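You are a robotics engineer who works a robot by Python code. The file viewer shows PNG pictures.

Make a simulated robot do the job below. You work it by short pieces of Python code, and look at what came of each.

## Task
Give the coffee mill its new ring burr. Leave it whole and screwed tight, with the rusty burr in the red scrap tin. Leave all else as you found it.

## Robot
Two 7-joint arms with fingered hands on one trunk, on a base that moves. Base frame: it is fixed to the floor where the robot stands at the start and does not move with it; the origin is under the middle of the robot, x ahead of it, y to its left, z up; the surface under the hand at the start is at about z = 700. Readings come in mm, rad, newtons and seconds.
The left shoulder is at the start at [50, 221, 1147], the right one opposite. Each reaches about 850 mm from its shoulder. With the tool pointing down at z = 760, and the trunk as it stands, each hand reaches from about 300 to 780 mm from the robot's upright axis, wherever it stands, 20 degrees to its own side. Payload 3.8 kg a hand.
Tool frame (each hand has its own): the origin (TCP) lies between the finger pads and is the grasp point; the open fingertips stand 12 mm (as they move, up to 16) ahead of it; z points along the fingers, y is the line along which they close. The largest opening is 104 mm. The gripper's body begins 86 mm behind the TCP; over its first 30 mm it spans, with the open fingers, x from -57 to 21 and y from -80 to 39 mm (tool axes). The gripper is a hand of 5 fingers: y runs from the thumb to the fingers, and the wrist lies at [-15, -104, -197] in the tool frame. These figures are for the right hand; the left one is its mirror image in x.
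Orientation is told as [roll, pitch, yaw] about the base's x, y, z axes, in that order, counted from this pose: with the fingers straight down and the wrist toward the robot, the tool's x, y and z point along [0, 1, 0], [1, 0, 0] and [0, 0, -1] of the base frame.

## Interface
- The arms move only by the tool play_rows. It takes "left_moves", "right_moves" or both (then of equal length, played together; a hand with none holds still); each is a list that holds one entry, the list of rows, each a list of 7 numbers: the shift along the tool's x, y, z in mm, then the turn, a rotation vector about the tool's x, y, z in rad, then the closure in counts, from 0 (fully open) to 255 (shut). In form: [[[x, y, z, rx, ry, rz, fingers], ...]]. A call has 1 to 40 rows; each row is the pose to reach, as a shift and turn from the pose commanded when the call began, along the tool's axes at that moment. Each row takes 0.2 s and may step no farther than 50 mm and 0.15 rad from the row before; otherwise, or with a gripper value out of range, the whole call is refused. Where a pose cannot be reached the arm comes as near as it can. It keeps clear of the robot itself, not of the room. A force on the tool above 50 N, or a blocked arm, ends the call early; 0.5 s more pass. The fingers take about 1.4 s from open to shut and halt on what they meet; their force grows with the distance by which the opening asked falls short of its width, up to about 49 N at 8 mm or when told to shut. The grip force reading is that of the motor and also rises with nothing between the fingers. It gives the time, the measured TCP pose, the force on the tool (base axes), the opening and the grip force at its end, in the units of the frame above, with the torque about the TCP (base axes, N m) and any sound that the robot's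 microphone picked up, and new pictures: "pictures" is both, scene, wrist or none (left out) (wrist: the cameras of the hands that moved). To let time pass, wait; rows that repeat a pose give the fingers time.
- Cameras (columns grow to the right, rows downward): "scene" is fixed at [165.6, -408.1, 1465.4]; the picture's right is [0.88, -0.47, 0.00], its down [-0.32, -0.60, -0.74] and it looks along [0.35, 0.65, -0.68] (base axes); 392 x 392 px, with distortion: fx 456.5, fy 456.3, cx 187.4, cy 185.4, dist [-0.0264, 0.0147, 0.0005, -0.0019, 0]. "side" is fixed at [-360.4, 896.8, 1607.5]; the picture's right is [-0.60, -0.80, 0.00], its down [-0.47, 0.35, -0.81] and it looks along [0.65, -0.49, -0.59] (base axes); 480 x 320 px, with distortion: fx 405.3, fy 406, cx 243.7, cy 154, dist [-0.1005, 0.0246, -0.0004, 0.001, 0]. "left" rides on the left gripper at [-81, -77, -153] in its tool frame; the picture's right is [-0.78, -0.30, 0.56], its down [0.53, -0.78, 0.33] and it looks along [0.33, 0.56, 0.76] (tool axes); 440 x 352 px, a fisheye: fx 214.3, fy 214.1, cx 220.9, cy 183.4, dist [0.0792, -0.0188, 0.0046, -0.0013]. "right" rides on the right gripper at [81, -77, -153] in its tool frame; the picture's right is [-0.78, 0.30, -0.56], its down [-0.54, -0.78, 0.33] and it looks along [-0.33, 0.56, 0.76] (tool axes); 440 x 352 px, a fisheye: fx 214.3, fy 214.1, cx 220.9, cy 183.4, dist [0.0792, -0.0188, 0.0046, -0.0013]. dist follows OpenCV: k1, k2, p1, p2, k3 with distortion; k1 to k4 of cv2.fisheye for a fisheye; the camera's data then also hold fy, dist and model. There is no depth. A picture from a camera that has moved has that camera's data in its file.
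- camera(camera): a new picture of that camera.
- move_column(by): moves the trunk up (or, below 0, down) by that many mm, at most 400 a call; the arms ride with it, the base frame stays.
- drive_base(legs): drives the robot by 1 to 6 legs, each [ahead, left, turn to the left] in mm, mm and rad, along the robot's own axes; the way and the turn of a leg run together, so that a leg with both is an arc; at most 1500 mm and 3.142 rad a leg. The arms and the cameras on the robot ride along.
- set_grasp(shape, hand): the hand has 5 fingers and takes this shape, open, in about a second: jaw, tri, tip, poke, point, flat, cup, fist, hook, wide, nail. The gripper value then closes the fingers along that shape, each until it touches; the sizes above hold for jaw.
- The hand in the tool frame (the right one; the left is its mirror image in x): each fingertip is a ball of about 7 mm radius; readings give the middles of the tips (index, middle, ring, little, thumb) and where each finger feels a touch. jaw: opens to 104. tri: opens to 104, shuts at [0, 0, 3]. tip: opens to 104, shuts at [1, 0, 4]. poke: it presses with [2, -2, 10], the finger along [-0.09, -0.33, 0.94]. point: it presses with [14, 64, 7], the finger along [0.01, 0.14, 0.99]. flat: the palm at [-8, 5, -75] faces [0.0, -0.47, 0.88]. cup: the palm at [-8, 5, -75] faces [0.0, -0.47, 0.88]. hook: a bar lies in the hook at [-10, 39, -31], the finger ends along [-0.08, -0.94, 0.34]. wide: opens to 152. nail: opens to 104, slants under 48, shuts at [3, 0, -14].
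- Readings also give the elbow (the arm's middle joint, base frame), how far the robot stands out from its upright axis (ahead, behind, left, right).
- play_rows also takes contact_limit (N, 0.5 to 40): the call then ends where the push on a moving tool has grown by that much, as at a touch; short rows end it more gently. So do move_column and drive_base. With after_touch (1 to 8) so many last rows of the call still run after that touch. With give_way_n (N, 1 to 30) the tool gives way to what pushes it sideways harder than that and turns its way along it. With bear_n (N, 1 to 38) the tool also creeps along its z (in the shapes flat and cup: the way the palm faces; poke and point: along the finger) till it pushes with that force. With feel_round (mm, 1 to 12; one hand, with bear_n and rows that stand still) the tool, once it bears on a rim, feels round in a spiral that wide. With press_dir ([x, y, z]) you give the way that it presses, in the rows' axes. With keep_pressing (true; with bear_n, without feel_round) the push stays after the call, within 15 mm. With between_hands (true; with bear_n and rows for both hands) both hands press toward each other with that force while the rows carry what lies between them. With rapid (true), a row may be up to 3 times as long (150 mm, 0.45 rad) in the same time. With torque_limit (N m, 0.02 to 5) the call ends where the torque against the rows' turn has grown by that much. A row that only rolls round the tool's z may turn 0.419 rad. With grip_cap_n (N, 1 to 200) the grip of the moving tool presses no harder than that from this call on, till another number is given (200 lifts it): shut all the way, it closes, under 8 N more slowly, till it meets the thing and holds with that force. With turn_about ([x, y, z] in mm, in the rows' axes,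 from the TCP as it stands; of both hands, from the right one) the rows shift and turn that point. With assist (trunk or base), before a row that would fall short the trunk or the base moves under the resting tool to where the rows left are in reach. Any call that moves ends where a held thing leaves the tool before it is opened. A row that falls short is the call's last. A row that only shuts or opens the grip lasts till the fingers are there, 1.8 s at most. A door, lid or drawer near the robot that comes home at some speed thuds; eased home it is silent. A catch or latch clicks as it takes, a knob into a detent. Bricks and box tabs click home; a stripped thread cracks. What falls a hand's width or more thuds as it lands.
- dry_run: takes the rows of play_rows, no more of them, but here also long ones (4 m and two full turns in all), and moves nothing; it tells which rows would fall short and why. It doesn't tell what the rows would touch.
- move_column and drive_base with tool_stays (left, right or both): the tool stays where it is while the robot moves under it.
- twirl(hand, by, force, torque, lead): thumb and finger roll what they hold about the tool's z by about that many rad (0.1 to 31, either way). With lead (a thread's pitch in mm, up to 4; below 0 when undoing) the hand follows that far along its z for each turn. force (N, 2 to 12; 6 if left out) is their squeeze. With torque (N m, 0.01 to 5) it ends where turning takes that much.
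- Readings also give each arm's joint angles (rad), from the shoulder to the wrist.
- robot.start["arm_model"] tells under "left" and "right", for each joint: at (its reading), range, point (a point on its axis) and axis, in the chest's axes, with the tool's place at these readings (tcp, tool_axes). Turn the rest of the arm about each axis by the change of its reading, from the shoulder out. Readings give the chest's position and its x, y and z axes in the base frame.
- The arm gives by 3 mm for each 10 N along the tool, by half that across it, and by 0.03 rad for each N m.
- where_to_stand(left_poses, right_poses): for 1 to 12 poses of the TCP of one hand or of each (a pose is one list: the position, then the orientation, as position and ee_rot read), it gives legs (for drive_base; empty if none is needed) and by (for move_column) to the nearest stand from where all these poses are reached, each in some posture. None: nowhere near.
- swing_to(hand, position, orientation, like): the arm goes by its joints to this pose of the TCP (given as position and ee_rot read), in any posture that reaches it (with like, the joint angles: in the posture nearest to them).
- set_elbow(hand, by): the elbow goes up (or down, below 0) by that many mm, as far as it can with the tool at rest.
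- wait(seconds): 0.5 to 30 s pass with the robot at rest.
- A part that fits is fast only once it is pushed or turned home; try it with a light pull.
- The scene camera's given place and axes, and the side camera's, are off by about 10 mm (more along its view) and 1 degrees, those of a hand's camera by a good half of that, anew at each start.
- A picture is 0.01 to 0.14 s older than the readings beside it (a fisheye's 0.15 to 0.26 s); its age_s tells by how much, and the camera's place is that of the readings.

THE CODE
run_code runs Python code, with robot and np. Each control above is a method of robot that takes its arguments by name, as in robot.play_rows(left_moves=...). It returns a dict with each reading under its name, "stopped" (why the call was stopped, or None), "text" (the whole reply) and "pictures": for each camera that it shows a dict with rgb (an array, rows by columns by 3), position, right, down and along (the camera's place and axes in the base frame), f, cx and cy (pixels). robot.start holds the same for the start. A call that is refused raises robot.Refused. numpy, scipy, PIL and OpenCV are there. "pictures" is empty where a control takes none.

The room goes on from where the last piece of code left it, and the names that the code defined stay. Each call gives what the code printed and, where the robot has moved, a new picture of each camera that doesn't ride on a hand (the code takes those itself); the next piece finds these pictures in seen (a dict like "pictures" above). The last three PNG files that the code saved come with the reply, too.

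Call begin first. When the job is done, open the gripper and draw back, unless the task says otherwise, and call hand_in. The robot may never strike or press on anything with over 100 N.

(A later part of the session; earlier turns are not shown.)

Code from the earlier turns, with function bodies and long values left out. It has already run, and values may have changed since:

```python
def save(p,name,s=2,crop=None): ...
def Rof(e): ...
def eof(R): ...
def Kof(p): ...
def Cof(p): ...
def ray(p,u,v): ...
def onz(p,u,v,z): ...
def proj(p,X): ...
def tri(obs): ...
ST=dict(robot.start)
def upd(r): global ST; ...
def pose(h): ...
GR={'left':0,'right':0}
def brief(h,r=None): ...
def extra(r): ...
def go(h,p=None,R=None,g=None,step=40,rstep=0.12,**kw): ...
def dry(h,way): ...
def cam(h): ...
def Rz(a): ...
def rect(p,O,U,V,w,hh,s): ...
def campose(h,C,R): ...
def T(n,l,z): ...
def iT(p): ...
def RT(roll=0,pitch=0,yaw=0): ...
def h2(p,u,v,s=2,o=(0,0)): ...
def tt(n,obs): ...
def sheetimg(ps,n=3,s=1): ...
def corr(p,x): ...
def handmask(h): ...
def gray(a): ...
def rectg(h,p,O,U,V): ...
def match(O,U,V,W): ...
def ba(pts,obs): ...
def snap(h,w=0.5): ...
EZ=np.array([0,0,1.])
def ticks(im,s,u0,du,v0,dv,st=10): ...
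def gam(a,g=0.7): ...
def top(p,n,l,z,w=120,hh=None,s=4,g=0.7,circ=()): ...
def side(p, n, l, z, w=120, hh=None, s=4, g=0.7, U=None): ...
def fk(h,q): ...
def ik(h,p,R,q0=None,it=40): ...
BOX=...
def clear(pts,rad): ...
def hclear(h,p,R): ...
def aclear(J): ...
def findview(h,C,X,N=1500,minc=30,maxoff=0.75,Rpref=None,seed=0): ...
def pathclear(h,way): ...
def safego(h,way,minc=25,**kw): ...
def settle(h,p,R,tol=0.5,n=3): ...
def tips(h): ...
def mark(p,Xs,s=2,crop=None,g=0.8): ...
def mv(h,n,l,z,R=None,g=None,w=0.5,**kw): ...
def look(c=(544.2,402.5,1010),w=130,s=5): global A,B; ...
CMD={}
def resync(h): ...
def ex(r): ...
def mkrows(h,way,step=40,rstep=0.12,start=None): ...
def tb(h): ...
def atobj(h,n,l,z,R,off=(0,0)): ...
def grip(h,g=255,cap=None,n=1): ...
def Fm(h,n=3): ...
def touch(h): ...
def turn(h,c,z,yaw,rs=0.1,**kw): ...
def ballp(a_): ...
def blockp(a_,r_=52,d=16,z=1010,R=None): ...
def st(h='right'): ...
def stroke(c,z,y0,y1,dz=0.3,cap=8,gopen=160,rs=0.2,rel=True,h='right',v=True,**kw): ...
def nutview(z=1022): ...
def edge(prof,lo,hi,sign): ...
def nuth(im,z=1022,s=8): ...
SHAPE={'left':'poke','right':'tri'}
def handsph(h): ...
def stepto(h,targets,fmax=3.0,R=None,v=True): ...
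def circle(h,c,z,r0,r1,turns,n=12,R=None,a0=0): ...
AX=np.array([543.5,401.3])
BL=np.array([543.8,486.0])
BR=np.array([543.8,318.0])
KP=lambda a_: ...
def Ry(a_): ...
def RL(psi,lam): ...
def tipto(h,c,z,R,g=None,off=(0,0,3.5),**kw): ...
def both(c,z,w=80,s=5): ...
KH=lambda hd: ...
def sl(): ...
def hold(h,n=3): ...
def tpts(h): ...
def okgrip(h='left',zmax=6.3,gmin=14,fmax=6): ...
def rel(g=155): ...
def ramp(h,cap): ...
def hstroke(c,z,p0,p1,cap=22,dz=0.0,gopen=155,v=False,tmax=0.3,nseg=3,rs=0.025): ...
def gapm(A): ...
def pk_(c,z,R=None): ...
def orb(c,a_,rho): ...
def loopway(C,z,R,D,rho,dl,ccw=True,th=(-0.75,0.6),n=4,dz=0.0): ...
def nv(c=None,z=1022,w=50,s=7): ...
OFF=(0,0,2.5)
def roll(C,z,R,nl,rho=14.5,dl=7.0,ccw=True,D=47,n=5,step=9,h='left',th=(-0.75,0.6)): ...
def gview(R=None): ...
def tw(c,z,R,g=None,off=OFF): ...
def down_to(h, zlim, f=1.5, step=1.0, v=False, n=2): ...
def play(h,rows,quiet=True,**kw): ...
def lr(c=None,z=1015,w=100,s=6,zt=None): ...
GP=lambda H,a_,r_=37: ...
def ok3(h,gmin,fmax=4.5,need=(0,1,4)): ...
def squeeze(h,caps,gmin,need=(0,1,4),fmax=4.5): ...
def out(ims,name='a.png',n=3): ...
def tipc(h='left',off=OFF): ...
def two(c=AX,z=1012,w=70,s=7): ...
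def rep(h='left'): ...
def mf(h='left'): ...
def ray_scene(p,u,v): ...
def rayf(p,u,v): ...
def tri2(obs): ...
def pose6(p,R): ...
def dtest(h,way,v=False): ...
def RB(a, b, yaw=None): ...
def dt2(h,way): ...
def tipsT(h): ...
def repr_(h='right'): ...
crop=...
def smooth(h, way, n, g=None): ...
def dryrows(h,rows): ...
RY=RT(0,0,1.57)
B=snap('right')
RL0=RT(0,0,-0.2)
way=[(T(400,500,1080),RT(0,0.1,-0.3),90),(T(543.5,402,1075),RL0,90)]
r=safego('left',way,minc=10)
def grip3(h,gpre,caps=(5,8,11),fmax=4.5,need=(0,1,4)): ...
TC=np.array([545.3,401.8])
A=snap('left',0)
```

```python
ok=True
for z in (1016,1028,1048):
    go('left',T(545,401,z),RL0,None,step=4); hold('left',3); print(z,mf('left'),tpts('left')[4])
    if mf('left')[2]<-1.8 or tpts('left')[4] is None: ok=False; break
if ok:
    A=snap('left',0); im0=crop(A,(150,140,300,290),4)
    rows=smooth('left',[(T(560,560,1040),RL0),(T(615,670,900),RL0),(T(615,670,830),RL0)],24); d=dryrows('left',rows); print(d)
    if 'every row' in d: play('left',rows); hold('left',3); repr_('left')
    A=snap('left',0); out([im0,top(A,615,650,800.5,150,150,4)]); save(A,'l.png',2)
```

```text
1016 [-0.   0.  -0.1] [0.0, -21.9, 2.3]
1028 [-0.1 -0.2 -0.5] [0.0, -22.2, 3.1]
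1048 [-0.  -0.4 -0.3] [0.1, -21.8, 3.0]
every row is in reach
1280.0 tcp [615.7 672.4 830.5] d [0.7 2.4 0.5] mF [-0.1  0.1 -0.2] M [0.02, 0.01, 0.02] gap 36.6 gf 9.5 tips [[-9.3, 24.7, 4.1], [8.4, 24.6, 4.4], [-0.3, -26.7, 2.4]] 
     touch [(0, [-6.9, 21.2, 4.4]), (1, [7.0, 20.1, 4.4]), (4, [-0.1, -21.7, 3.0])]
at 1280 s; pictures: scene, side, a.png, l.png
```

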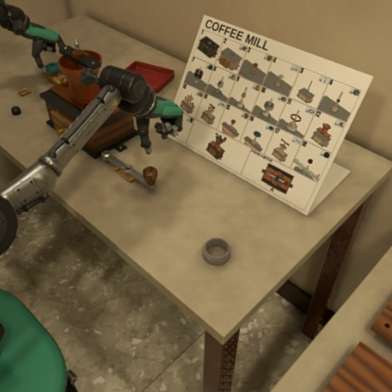

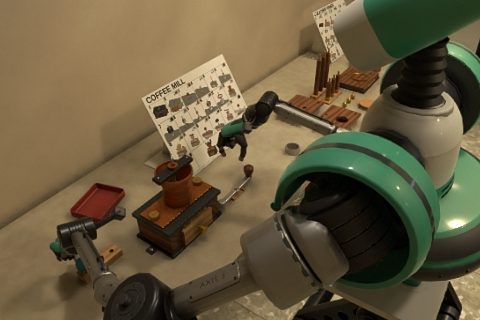

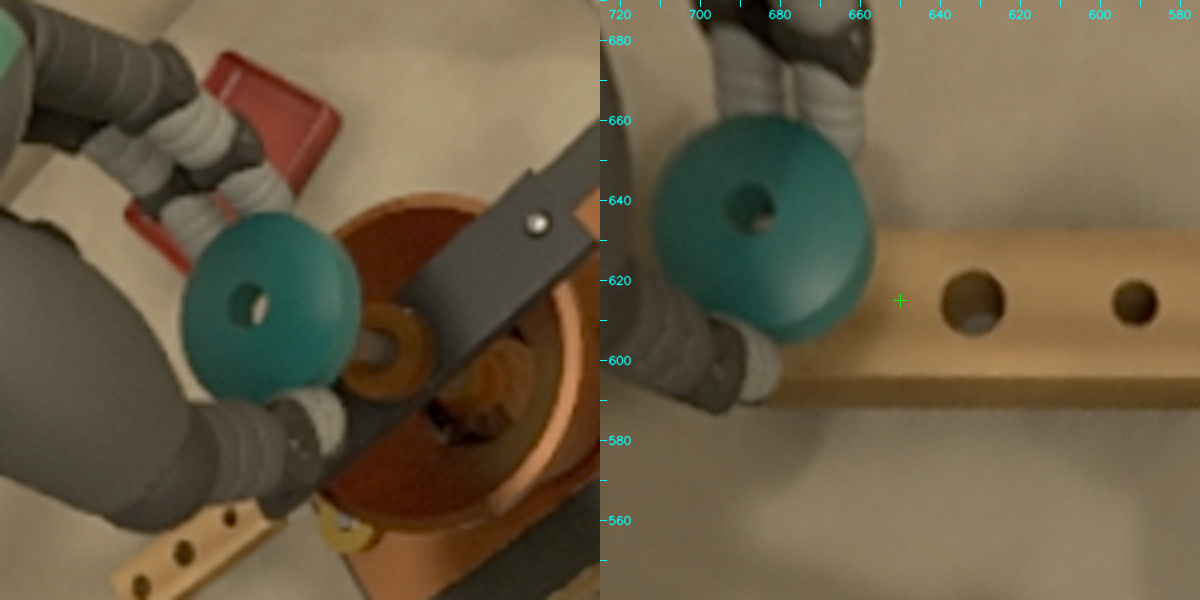

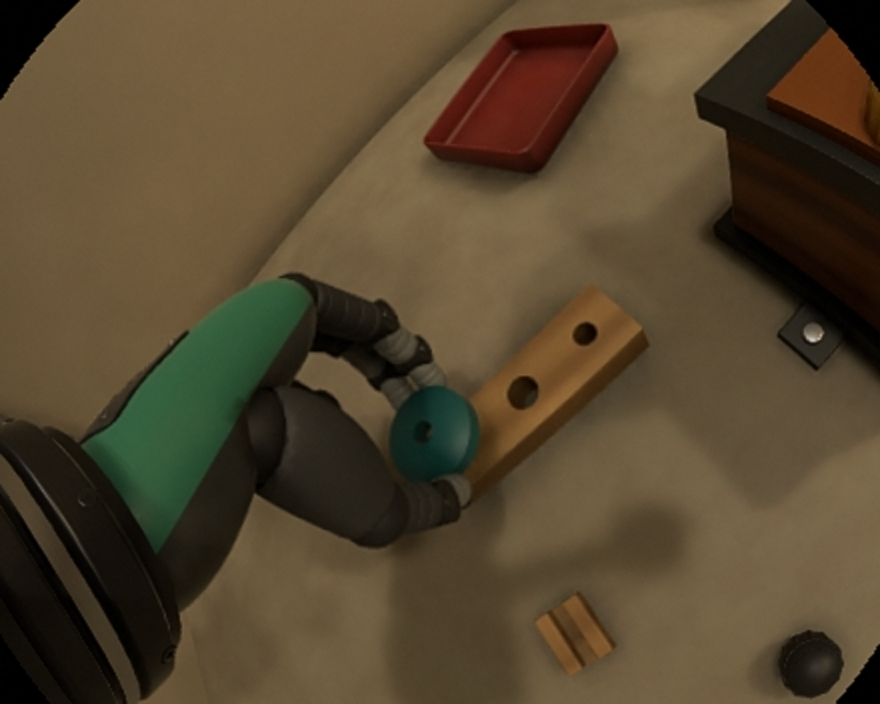

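```python
def release(h,gs,cap=4):
    play(h,[[0,0,0,0,0,0,255]]*2,grip_cap_n=cap)
    for g in gs: play(h,[[0,0,0,0,0,0,g]])
    hold(h,1)
go('left',T(614.5,668,813),RL0,None,step=4); hold('left',2)
down_to('left',804,f=1.2,step=1.0); repr_('left'); TEAL_TCP=iT(pose('left')[0])
release('left',(138,115)); repr_('left')
p_,R_=CMD['left']; go('left',p_+EZ*45,R_,None,step=8); hold('left',1)
A=snap('left'); out([top(A,615,650,808,150,150,4), top(A,514,685,790,70,70,8)]); save(A,'l.png',2); print(iT(A['position']))
```

```text
touch at cmd z 812.0 meas 811.8 [-0.1  0.1  0.8] F0 -0.4
1283.4 tcp [613.7 670.  811.8] d [-0.8  2.  -0.2] mF [ 0.3  0.2 -0.2] M [0.01, 0.01, 0.0] gap 36.9 gf 9.0 tips [[-8.1, 23.4, 3.3], [9.3, 23.5, 2.8], [-0.3, -26.7, 2.4]] 
     touch [(0, [-7.0, 19.4, 4.0]), (1, [6.8, 20.3, 3.5]), (4, [0.7, -21.9, 2.8])] 
1286.6 tcp [613.7 669.9 811.8] d [-0.8  1.9 -0.2] mF [-0.1 -0.2 -0.1] M [-0.02, -0.03, 0.02] gap 56.1 gf 0.1 tips [[-9.2, 35.1, 3.8], [8.9, 34.7, 4.1], [-0.4, -36.3, 3.4]] 
     touch [] 
[ 515.1  603.  1009.5]
at 1289 s; pictures: scene, side, a.png, l.png
```

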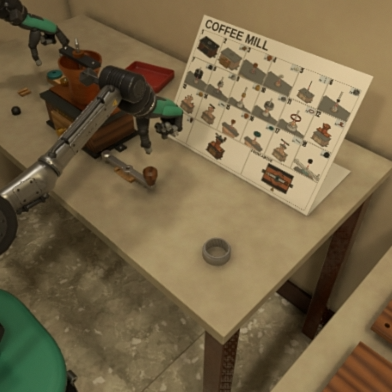

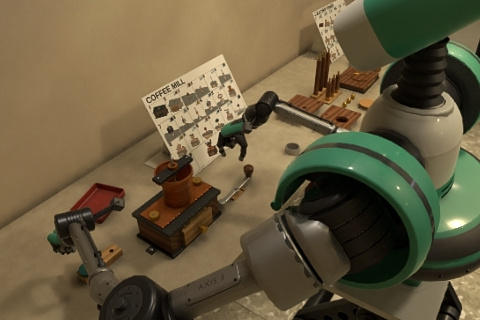

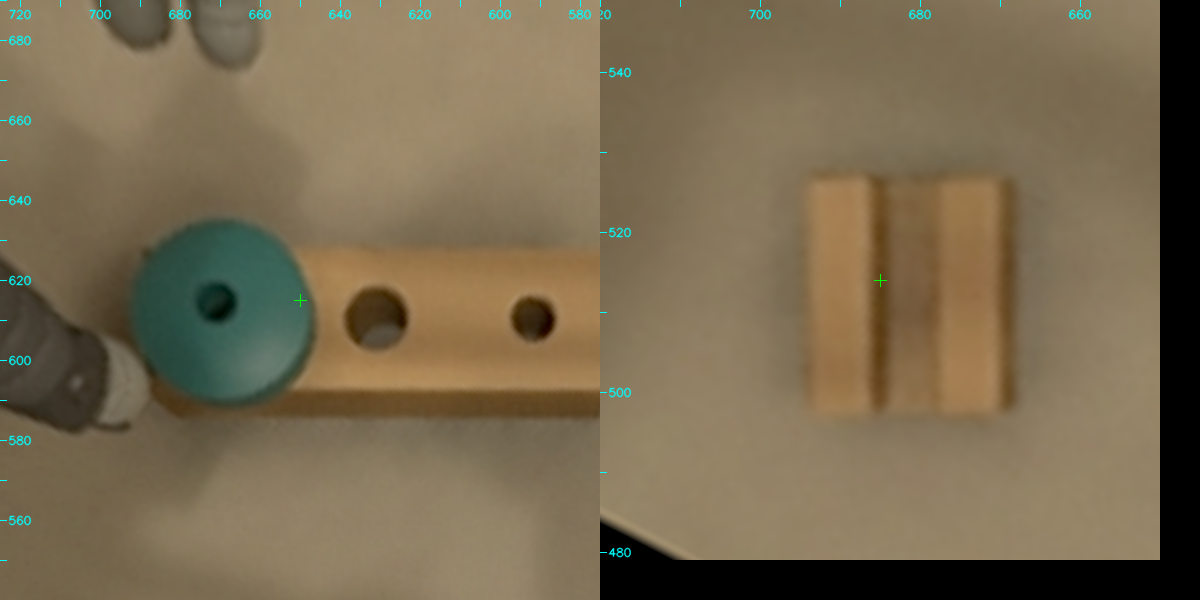

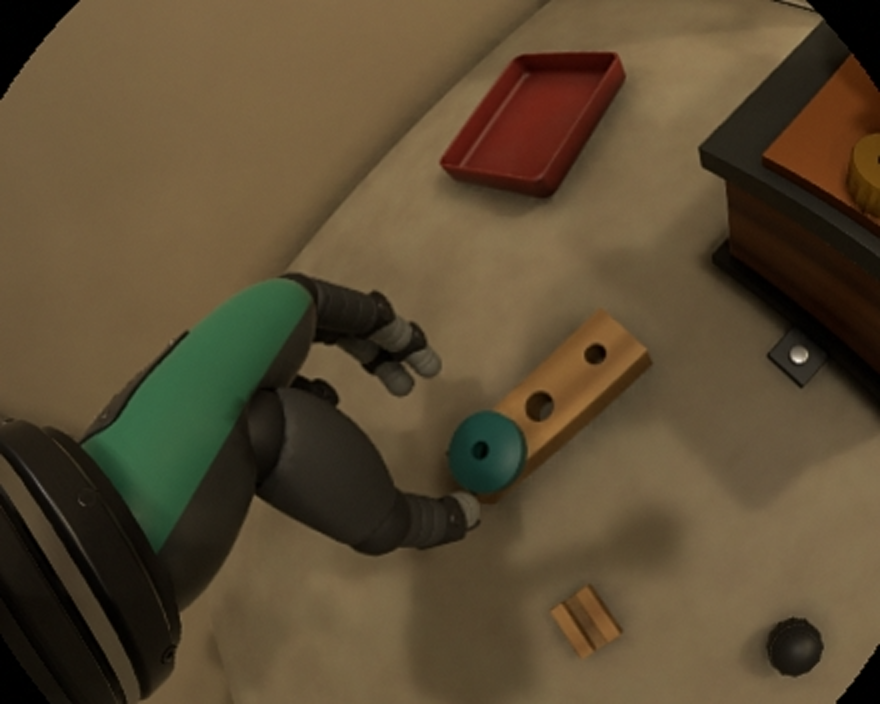

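```python
TEAL=(612.5,669.5); SREST=(512.3,683.3)
RL1=RT(0,0,0)
print(dryrows('left',smooth('left',[(T(*SREST,850),RT(0,0,-1.57)),(T(*SREST,792),RT(0,0,-1.57))],24)))
rows=smooth('left',[(T(590,620,1000),RL0),(T(560,520,1070),RL1),(T(543.5,400.5,1070),RL1)],24,g=130); d=dryrows('left',rows); print(d)
play('left',rows); hold('left',1)
go('left',T(543.5,400.5,1005),RL1,130,step=10); hold('left',2); repr_('left')
A=snap('left'); out([top(A,*AX,985,140,110,6,circ=(13,))]); print([tipsT('left')[i] for i in (0,1,4)], ST['left_joint angles'])
```

```text
every row is in reach
every row is in reach
1296.7 tcp [ 544.8  403.9 1005.5] d [1.3 3.4 0.5] mF [-0.4 -0.5  0.2] M [0.0, -0.01, 0.01] gap 51.3 gf 0.0 tips [[-9.7, 33.2, 3.4], [9.3, 32.9, 4.1], [-0.8, -33.6, 2.9]] 
     touch [] 
[array([ 578. ,  394. , 1002.2]), array([ 577.8,  413. , 1001.4]), array([ 511.3,  403.1, 1002.8])] [1.134, 0.382, -1.185, 1.644, 0.564, -1.485, 1.093]
at 1297 s; pictures: scene, side, a.png
```

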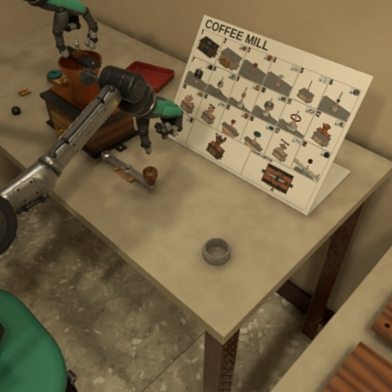

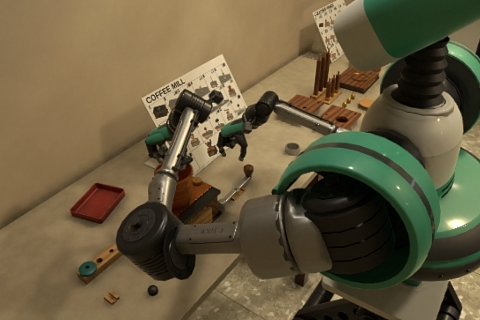

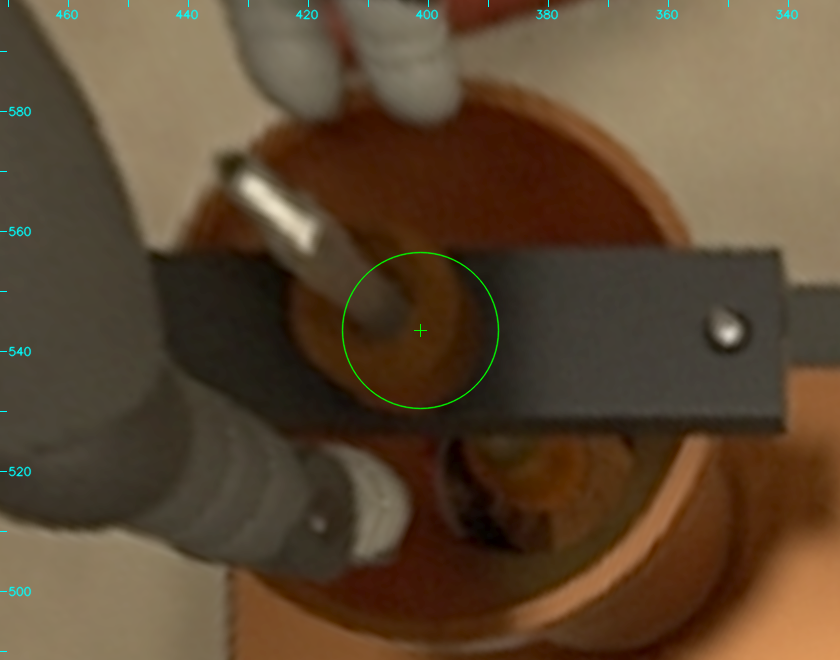

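```python
BC=np.array([543.5,399.5])
go('left',T(*BC,982.3),RL1,135,step=4); hold('left',3); repr_('left')
if np.linalg.norm(mf('left'))<2 and grip3('left',165,(5,8,11)):
    BRG=dict(tcp=iT(pose('left')[0]),cmd=iT(CMD['left'][0]),touch=tpts('left'))
    A=snap('left',0); ims=[crop(A,(150,120,330,290),4)]
    go('left',T(*BC,988),RL1,None,step=2); hold('left',3); repr_('left')
    A=snap('left',0); out(ims+[crop(A,(150,120,330,290),4)])
```

```text
1299.4 tcp [544.8 400.3 983. ] d [1.3 0.8 0.7] mF [ 0.1 -0.1  0.1] M [-0.02, -0.02, 0.0] gap 47.9 gf 0.1 tips [[-9.2, 30.8, 3.8], [9.6, 31.5, 4.1], [-0.4, -32.4, 3.1]] 
     touch [] 
1305.2 tcp [545.  400.4 982.7] d [1.5 0.9 0.4] mF [0.3 0.2 0.1] M [0.01, -0.04, 0.03] gap 22.0 gf 11.0 tips [[-9.4, 17.7, 4.3], [8.0, 19.3, 2.5], [0.0, -18.7, 2.7]] 
     touch [(0, [-8.6, 14.2, 3.8]), (1, [8.6, 13.8, 3.9]), (4, [-0.2, -13.8, 2.9])] 
1306.9 tcp [544.5 401.5 988.8] d [1.  2.  0.8] mF [ 0.4  0.7 -0.8] M [-0.01, 0.01, 0.03] gap 21.8 gf 11.1 tips [[-9.4, 17.7, 4.3], [8.0, 19.3, 2.5], [0.0, -18.7, 2.7]] 
     touch [(0, [-8.6, 14.1, 4.1]), (1, [8.1, 14.0, 3.0]), (4, [-0.2, -14.0, 3.6])]
at 1307 s; pictures: scene, side, a.png
```

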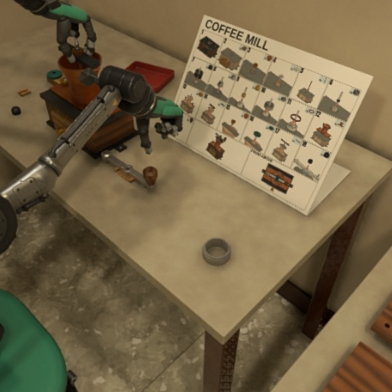

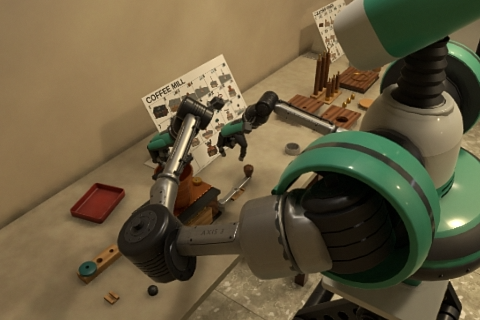

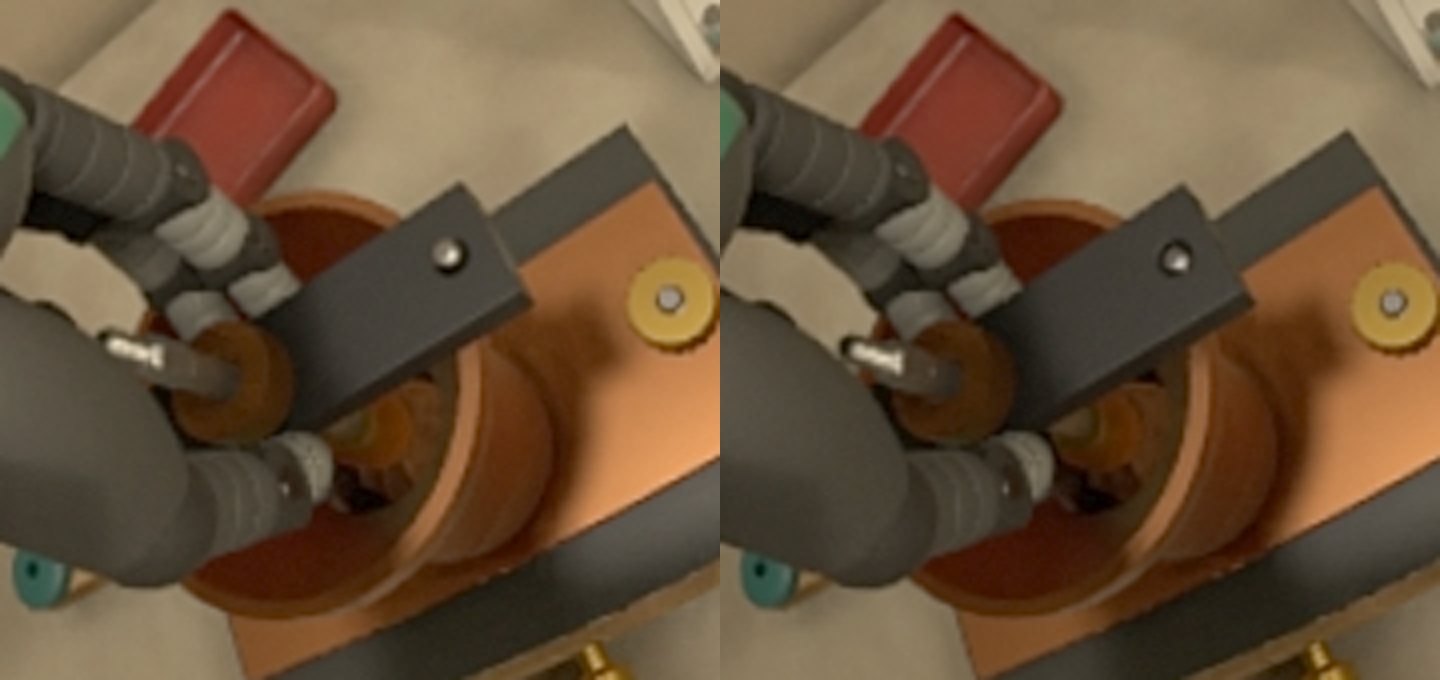

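```python
ok=True
for z in (1000,1015,1030,1052):
    go('left',T(BC[0],BC[1]-0.5,z),RL1,None,step=4); hold('left',3); print(z,mf('left'),tpts('left')[4])
    if mf('left')[2]<-2.3 or tpts('left')[4] is None: ok=False; break
if ok:
    A=snap('left',0); im0=crop(A,(150,120,330,290),4)
    RM=RT(0,0,-1.57)
    rows=smooth('left',[(T(540,560,1052),RT(0,0,-0.4)),(T(520,670,930),RT(0,0,-1.3)),(T(*SREST,830),RM)],30); d=dryrows('left',rows); print(d)
    if 'every row' in d: play('left',rows); hold('left',3); repr_('left')
    A=snap('left',0); out([im0,top(A,*SREST,786,150,150,4)]); save(A,'l.png',2); print(ST['left_joint angles'])
```

```text
1000 [-0.   0.2 -1.1] [-0.4, -14.1, 3.1]
1015 [-0.2  0.1 -0.5] [-1.0, -14.2, 3.0]
1030 [ 0.1  0.1 -0.6] [-0.8, -14.0, 2.9]
1052 [ 0.1  0.3 -0.8] [-1.4, -13.7, 2.5]
every row is in reach
1322.0 tcp [511.9 685.6 830.4] d [-0.4  2.3  0.4] mF [-0.   0.2 -0.9] M [0.01, 0.01, 0.02] gap 21.9 gf 11.0 tips [[-9.4, 17.7, 4.3], [9.1, 17.8, 3.1], [0.0, -20.3, 3.1]] 
     touch [(0, [-8.7, 13.0, 3.9]), (1, [9.0, 13.3, 3.0]), (4, [0.4, -15.2, 2.9])] 
[0.883, 0.717, -0.956, 0.909, 1.765, -1.314, -1.656]
at 1322 s; pictures: scene, side, a.png, l.png
```

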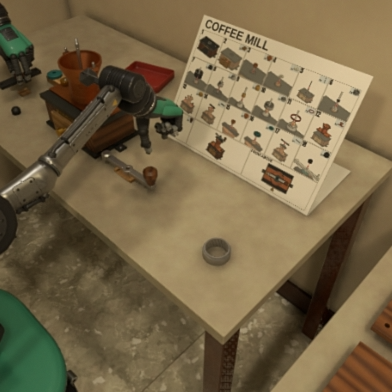

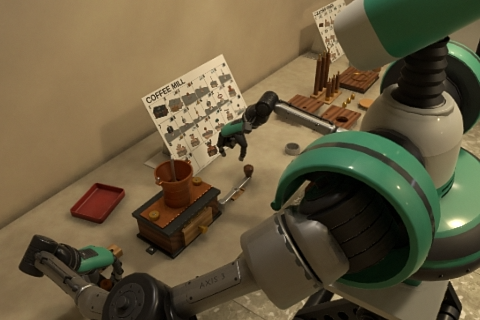

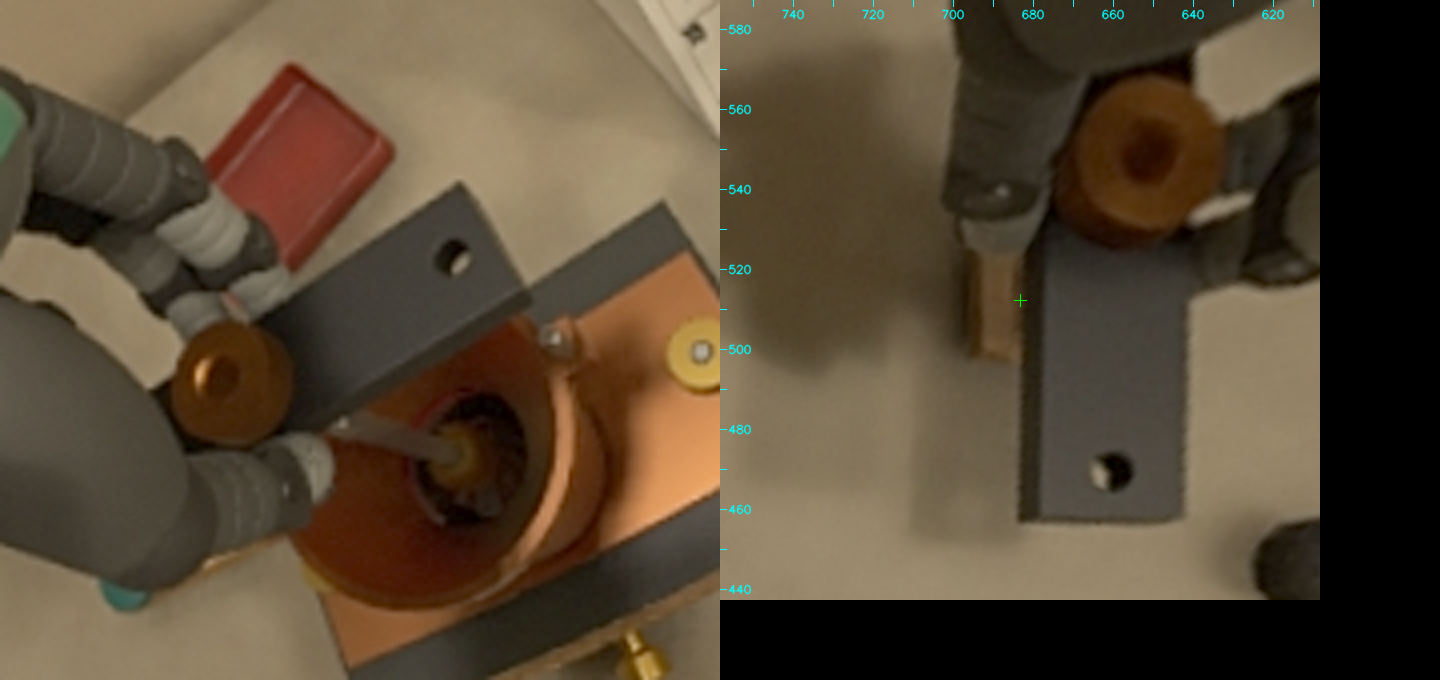

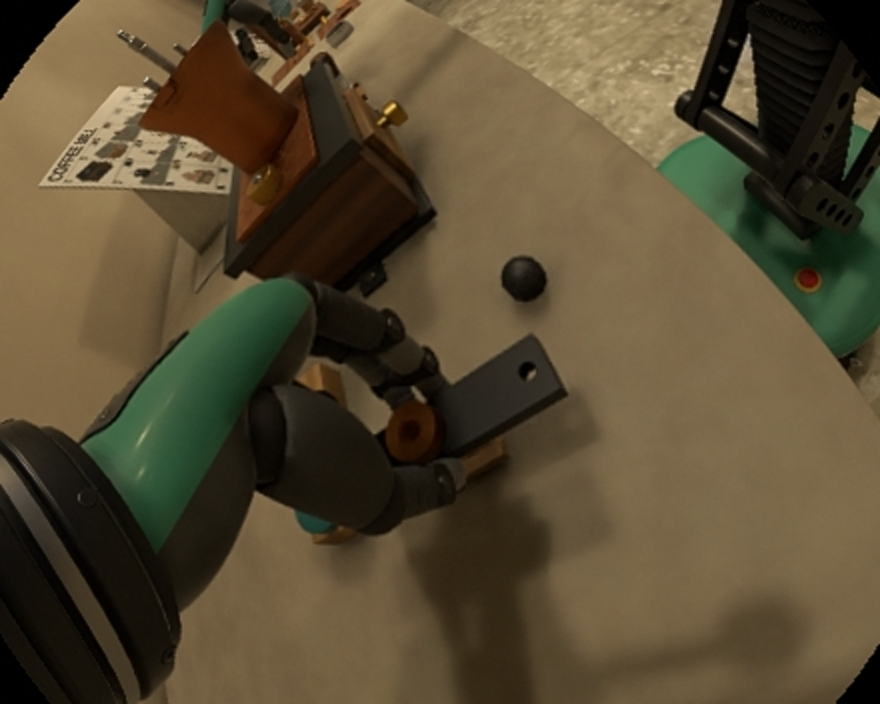

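```python
def down2(h,zlim,f=1.3,step=1.0,n=3,v=True):
    hold(h,5); F0=mf(h)[2]; log=[]
    while CMD[h][0][2]>zlim:
        p,R=CMD[h]; rows=mkrows(h,[(p-EZ*step,R,None)]); r=play(h,rows+rows[-1:]*n); F=mf(h); log.append((round(float(pose(h)[0][2]),1),float(F[2])))
        if F[2]-F0>f or np.linalg.norm(F[:2])>5 or r.get('stopped'):
            print('touch: cmd z',round(CMD[h][0][2],1),'F',F,'F0',F0,log[-5:]); return True
    print('no touch',round(CMD[h][0][2],1),'F0',F0,log[-5:]); return False
go('left',T(511.3,680.5,798),RM,None,step=4); hold('left',1)
down2('left',788,f=1.6); repr_('left'); BRP=dict(tcp=iT(pose('left')[0]),cmd=iT(CMD['left'][0]))
release('left',(178,150)); repr_('left')
p_,R_=CMD['left']; go('left',p_+EZ*50,R_,None,step=8); hold('left',1)
A=snap('left'); out([top(A,*SREST,796,150,150,4)]); save(A,'l.png',2)
```

```text
touch: cmd z 794.0 F [-0.4  0.   0.9] F0 -0.88 [(797.9, -0.74), (796.3, -0.87), (795.6, -0.47), (795.9, 0.89)]
1329.3 tcp [511.7 681.5 795.9] d [0.4 1.  1.9] mF [-0.4  0.   0.9] M [-0.02, 0.0, -0.01] gap 21.3 gf 11.1 tips [[-9.4, 17.7, 4.3], [9.2, 18.8, 2.5], [-0.4, -19.6, 2.9]] 
     touch [(0, [-7.6, 12.5, 4.2]), (1, [8.7, 14.2, 3.2]), (4, [0.0, -13.9, 2.5])] 
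1332.5 tcp [512.  680.9 794.6] d [0.7 0.4 0.6] mF [ 0.1 -0.2 -0.3] M [-0.01, 0.01, 0.01] gap 40.1 gf 0.0 tips [[-8.6, 29.2, 4.4], [9.6, 28.1, 3.6], [-0.8, -28.3, 2.8]] 
     touch []
at 1335 s; pictures: scene, side, a.png, l.png
```

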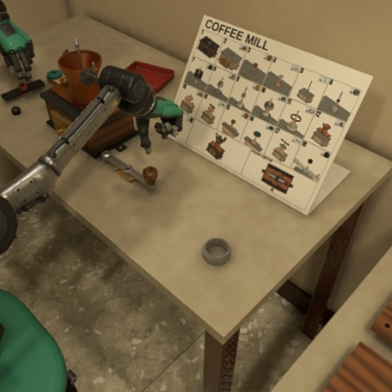

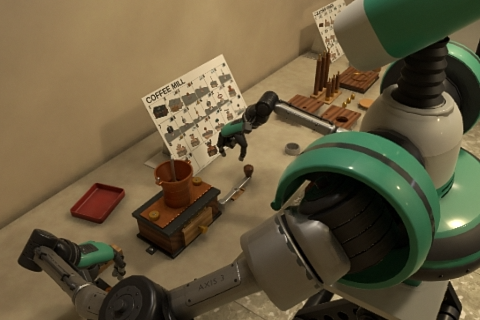

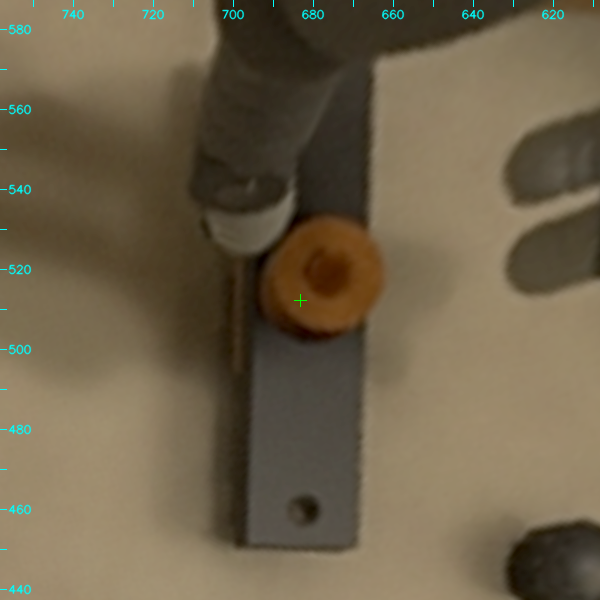

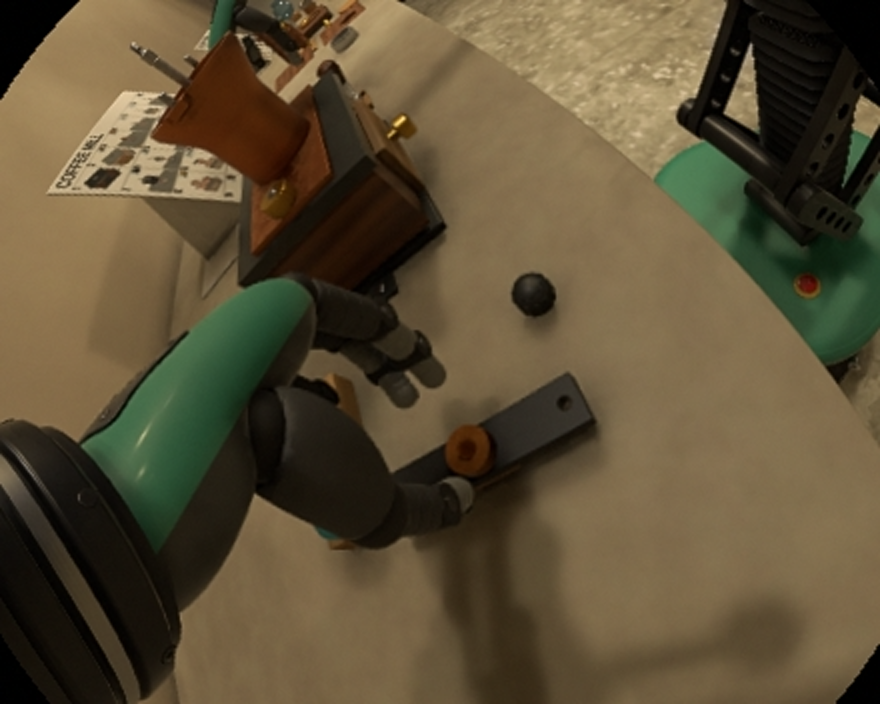

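```python
BOX.pop('bridge',None); BOX['crank']=([535,393,970],[552,410,1030])
BOX['crankp']=([482,108,780],[508,288,845]); BOX['bridgep']=([450,665,780],[576,698,808])
def hopclr(h,p,R,shape=None):
    Sx=handsph(h); Wx=np.array([iT(x) for x in p+Sx[:,:3]@R.T]); best=1e9
    prof=[(35,z) for z in range(880,925,5)]+[(35+(z-925)*13/50,z) for z in range(925,976,5)]
    for w,r_ in list(zip(Wx,Sx[:,3]))[5:]:
        rr=np.linalg.norm(w[:2]-AX)
        dd=min(np.hypot(max(0,rr-a),w[2]-b) for a,b in prof)-r_
        for s in (-1,1): dd=min(dd,np.hypot(max(0,np.linalg.norm(w[:2]-[AX[0],AX[1]+s*53])-6),max(0,abs(w[2]-978)-10))-r_)
        best=min(best,dd)
    return round(best,1)
def RR(psi,lam): return RT(0,0,psi)@Ry(-lam)
SHAPE['left']='tip'
for nm,c in (('BL',BL),('BR',BR)) if 'BL' in globals() else (('BL',(543.8,486)),('BR',(543.8,318))):
  for lam in (1.15,0.8):
    print(nm,c,lam); q=np.array([0.7,0.6,-0.9,2.0,0.3,-0.7,-0.6])
    for psi in (-0.7,-1.0,-1.3,-1.6,-1.9,-2.2,-2.5):
        p,R,_=tw(c[:2],887,RL(psi,lam)); q,e,J=ik('left',p,R,q); print('  ',psi,hopclr('left',p,R),np.round(q,2),round(e,3),round(aclear(J)[0]))
SHAPE['left']='tri'
```

```text
BL [543.8 486. ] 1.15
   -0.7 -24.1 [ 0.3  0.2 -0.8  1.6 -0.8 -1.  -0. ] 0.0 90
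   -1.0 -22.5 [ 0.2  0.4 -0.8  1.7 -0.6 -0.8 -0.2] 0.0 103
   -1.3 -15.7 [ 0.3  0.6 -0.8  1.8 -0.3 -0.5 -0.3] 0.002 104
   -1.6 -15.7 [ 0.6  0.8 -1.1  1.7 -0.  -0.1 -0.4] 0.0 106
   -1.9 0.4 [ 1.   0.9 -1.6  1.6  0.1  0.3 -0.4] 0.0 116
   -2.2 18.8 [ 1.2  0.8 -1.8  1.3  0.1  0.7 -0.3] 0.0 119
   -2.5 36.2 [ 1.3  0.6 -1.9  0.9 -0.   1.1 -0.3] 0.0 119
BL [543.8 486. ] 0.8
   -0.7 -34.2 [ 0.4  0.2 -0.7  1.7 -0.3 -1.1 -0.1] 0.0 67
   -1.0 -22.9 [ 0.4  0.4 -0.8  1.8 -0.  -0.9 -0.3] 0.002 80
   -1.3 -19.8 [ 0.5  0.6 -0.8  1.8  0.4 -0.7 -0.6] 0.0 96
   -1.6 -15.6 [ 0.7  0.8 -1.1  1.7  1.  -0.4 -1.1] 0.001 114
   -1.9 -14.7 [ 0.8  0.8 -1.2  1.6  1.8 -0.6 -2. ] 0.0 131
   -2.2 2.2 [ 0.9  0.7 -1.1  1.3  2.  -0.9 -2.4] 0.0 143
   -2.5 19.6 [ 1.   0.6 -1.1  1.   2.1 -1.3 -2.7] 0.0 148
BR [543.8 318. ] 1.15
   -0.7 48.9 [ 0.5 -0.3 -0.9  1.1 -1.  -1.1  0.1] 0.0 104
   -1.0 32.6 [ 0.4 -0.1 -1.   1.3 -0.8 -0.9 -0.1] 0.0 107
   -1.3 15.0 [ 0.4  0.1 -1.   1.5 -0.6 -0.6 -0.3] 0.0 94
   -1.6 -3.0 [ 0.6  0.3 -1.1  1.5 -0.1 -0.4 -0.5] 0.0 69
   -1.9 -11.7 [ 0.9  0.5 -1.5  1.5  0.3 -0.  -0.6] 0.0 32
   -2.2 -19.9 [ 1.3  0.4 -2.   1.3  0.4  0.4 -0.5] 0.0 9
   -2.5 -39.8 [ 1.4  0.3 -2.1  0.9  0.3  0.9 -0.3] 0.0 16
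BR [543.8 318. ] 0.8
   -0.7 38.9 [ 0.5 -0.2 -0.9  1.2 -0.6 -1.2  0. ] 0.0 86
   -1.0 25.5 [ 0.5 -0.  -0.9  1.4 -0.3 -1.  -0.2] 0.0 72
   -1.3 8.6 [ 0.5  0.1 -0.9  1.5  0.  -0.8 -0.5] 0.002 59
   -1.6 -7.6 [ 0.7  0.3 -1.   1.5  0.6 -0.7 -0.9] 0.0 34
   -1.9 -19.0 [ 0.9  0.4 -1.2  1.4  1.3 -0.5 -1.5] 0.001 3
   -2.2 -28.5 [ 0.9  0.3 -1.2  1.2  1.8 -0.8 -2.1] 0.001 -7
   -2.5 -38.8 [ 1.   0.2 -1.1  0.9  1.9 -1.1 -2.5] 0.0 -3
at 1335 s; pictures: none, as the robot has not moved
```

```python
rows=smooth('left',[(T(490,680,950),RM),(T(450,660,1030),RL(-1.5,0.6))],16); d=dryrows('left',rows); print(d)
play('left',rows); hold('left',1)
r=robot.set_grasp(shape='tip',hand='left'); upd(r); resync('left'); GR['left']=0; SHAPE['left']='tip'
play('left',[[0,0,0,0,0,0,140]])
p_,R_,_=tw((490,590),1020,RL(-2.2,1.2)); q_,e_,J_=ik('left',p_,R_,np.array([1.2,0.8,-1.8,1.3,0.1,0.7,-0.3])); print(np.round(q_,2),e_,ST['left_joint angles'])
try:
    r=robot.swing_to(hand='left',position=list(map(float,p_)),orientation=list(map(float,eof(R_))),like=list(map(float,q_))); upd(r); resync('left'); print(r.get('stopped'),ST['left_joint angles']); rep()
except Exception as ex_: print(ex_)
```

```text
every row is in reach
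[ 1.5  1.3 -1.9  1.8 -0.1  0.8 -0.1] 0.0004228572003873584 [0.653, 1.557, -0.806, 2.121, 1.834, -0.616, -1.353]
None [1.44, 1.311, -1.819, 1.749, -0.154, 0.792, -0.038]
1344.6 tip [ 489.7  589.2 1019.4] d [0. 0. 0.] F [1.2 0.1 0. ] M [-0.  0.  0.] gap 46.6 gf 0.1 I [0.5, 29.5, 4.3] T [-0.3, -30.5, 4.1] touch []
at 1345 s; pictures: scene, side
```

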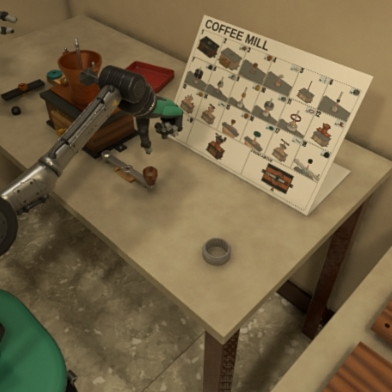

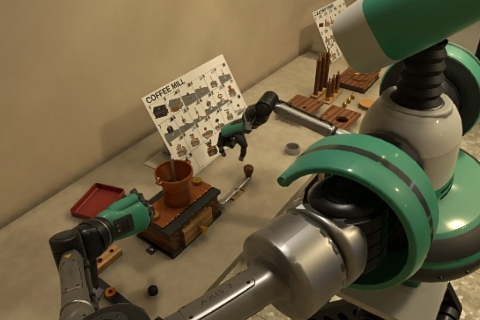

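```python
LN=1.25
BLc=np.array([543.8,486.0])
def stand(c,psi,back,z): 
    return tw(np.array(c)-back*np.array([np.cos(psi+np.pi/2),np.sin(psi+np.pi/2)]),z,RL(psi,LN))[:2]
ims=[]; VV=[]
for psi,way in ((-1.9,[stand(BLc,-2.0,60,930),stand(BLc,-1.9,32,897)]),(-2.6,[stand(BLc,-2.25,32,897),stand(BLc,-2.6,32,897)])):
    rows=smooth('left',way,14); d=dryrows('left',rows); print(d)
    if 'every row' not in d: break
    play('left',rows); hold('left',1); rep(); print(ST['left_joint angles'])
    A=snap('left'); VV.append(A); ims.append(side(A,*BLc,887,70,50,10)); print(iT(A['position']))
out(ims,n=2); save(A,'l.png',2)
```

```text
every row is in reach
1348.1 tip [514.8 496.8 897.5] d [1.2 0.5 0.5] F [ 0.2 -0.2 -0.3] M [ 0. -0.  0.] gap 46.6 gf 0.1 I [0.5, 29.5, 4.3] T [-0.3, -30.5, 4.1] touch [] 
[0.848, 0.991, -1.48, 1.691, 0.349, 0.293, -0.738]
[378.1 630.6 863.6]
every row is in reach
1352.0 tip [526.6 514.9 897.9] d [-0.7  1.5  0.9] F [0.4 0.2 0.3] M [-0.  0.  0.] gap 46.6 gf 0.2 I [0.5, 29.5, 4.3] T [-0.3, -30.5, 4.1] touch [] 
[1.216, 0.627, -1.873, 0.855, -0.038, 1.339, -0.387]
[509.4 702.8 865.5]
at 1353 s; pictures: scene, side, a.png, l.png
```

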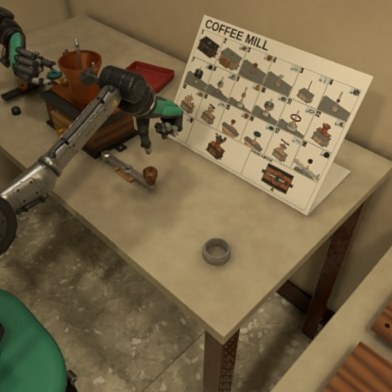

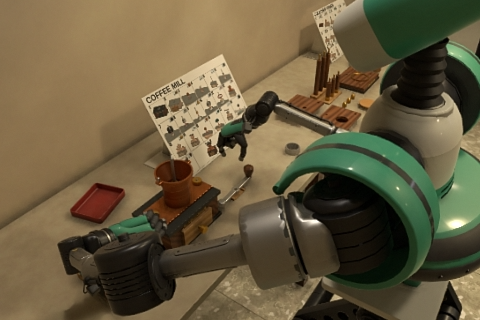

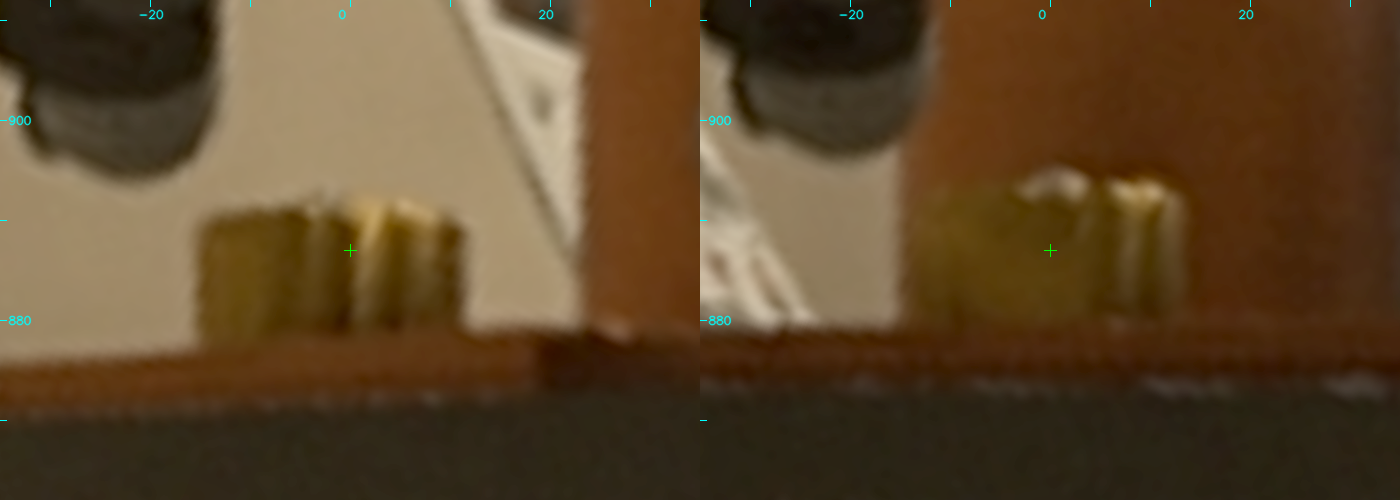

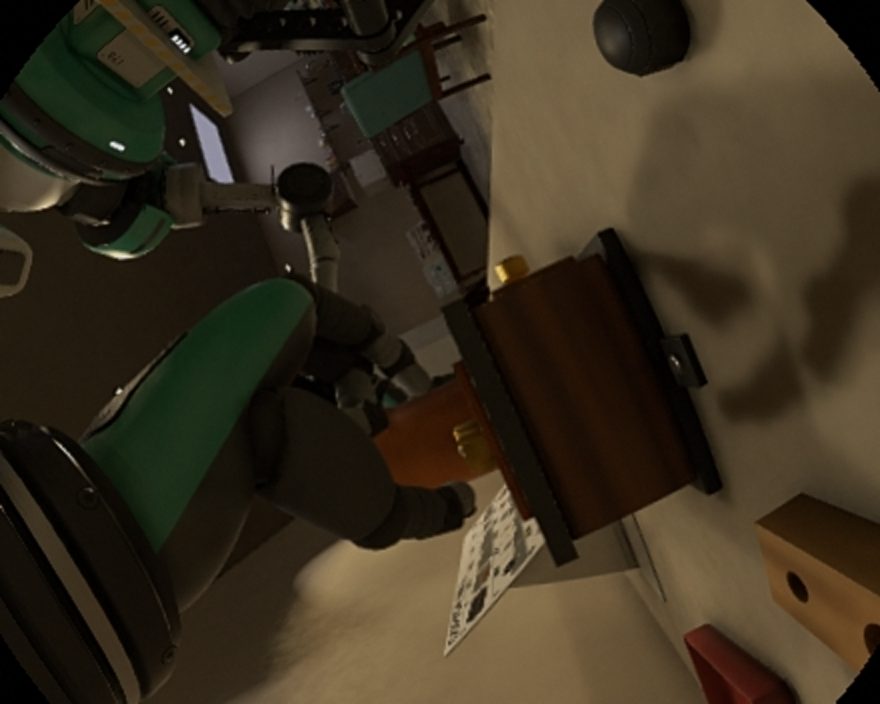

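```python
BLc=np.array([543.8,486.8])
def ntip(c,z,psi,g=None,**kw): return tipto('left',c,z,RL(psi,LN),g,off=OFF,**kw)
ntip(BLc,896,-2.5,160,step=6); ntip(BLc,889.5,-2.5,160,step=3); hold('left',2); rep()
down2('left',882,f=1.2); rep()
out([nv(BLc,887,60,10)])
```

```text
1355.5 tip [546.6 487.8 890.8] d [2.8 1.  1.3] F [-1.   0.1  0.8] M [-0.  0.  0.] gap 40.3 gf 0.1 I [-0.2, 25.7, 4.0] T [0.4, -26.4, 2.8] touch [] 
touch: cmd z 884.3 F [-0.2  0.3  1.4] F0 0.07 [(889.2, -0.11), (887.9, -0.23), (888.7, 0.02), (886.4, 0.18), (887.0, 1.36)]
1362.6 tip [545.3 487.6 886.2] d [1.5 0.8 2.7] F [-0.1  0.3  0.9] M [-0.  0.  0.] gap 35.7 gf 0.1 I [0.0, 26.5, 5.5] T [-0.4, -27.5, 2.8] touch [(0, [-6.0, 26.6, 7.0]), (4, [-6.0, -25.9, 5.5])]
at 1363 s; pictures: scene, side, a.png
```

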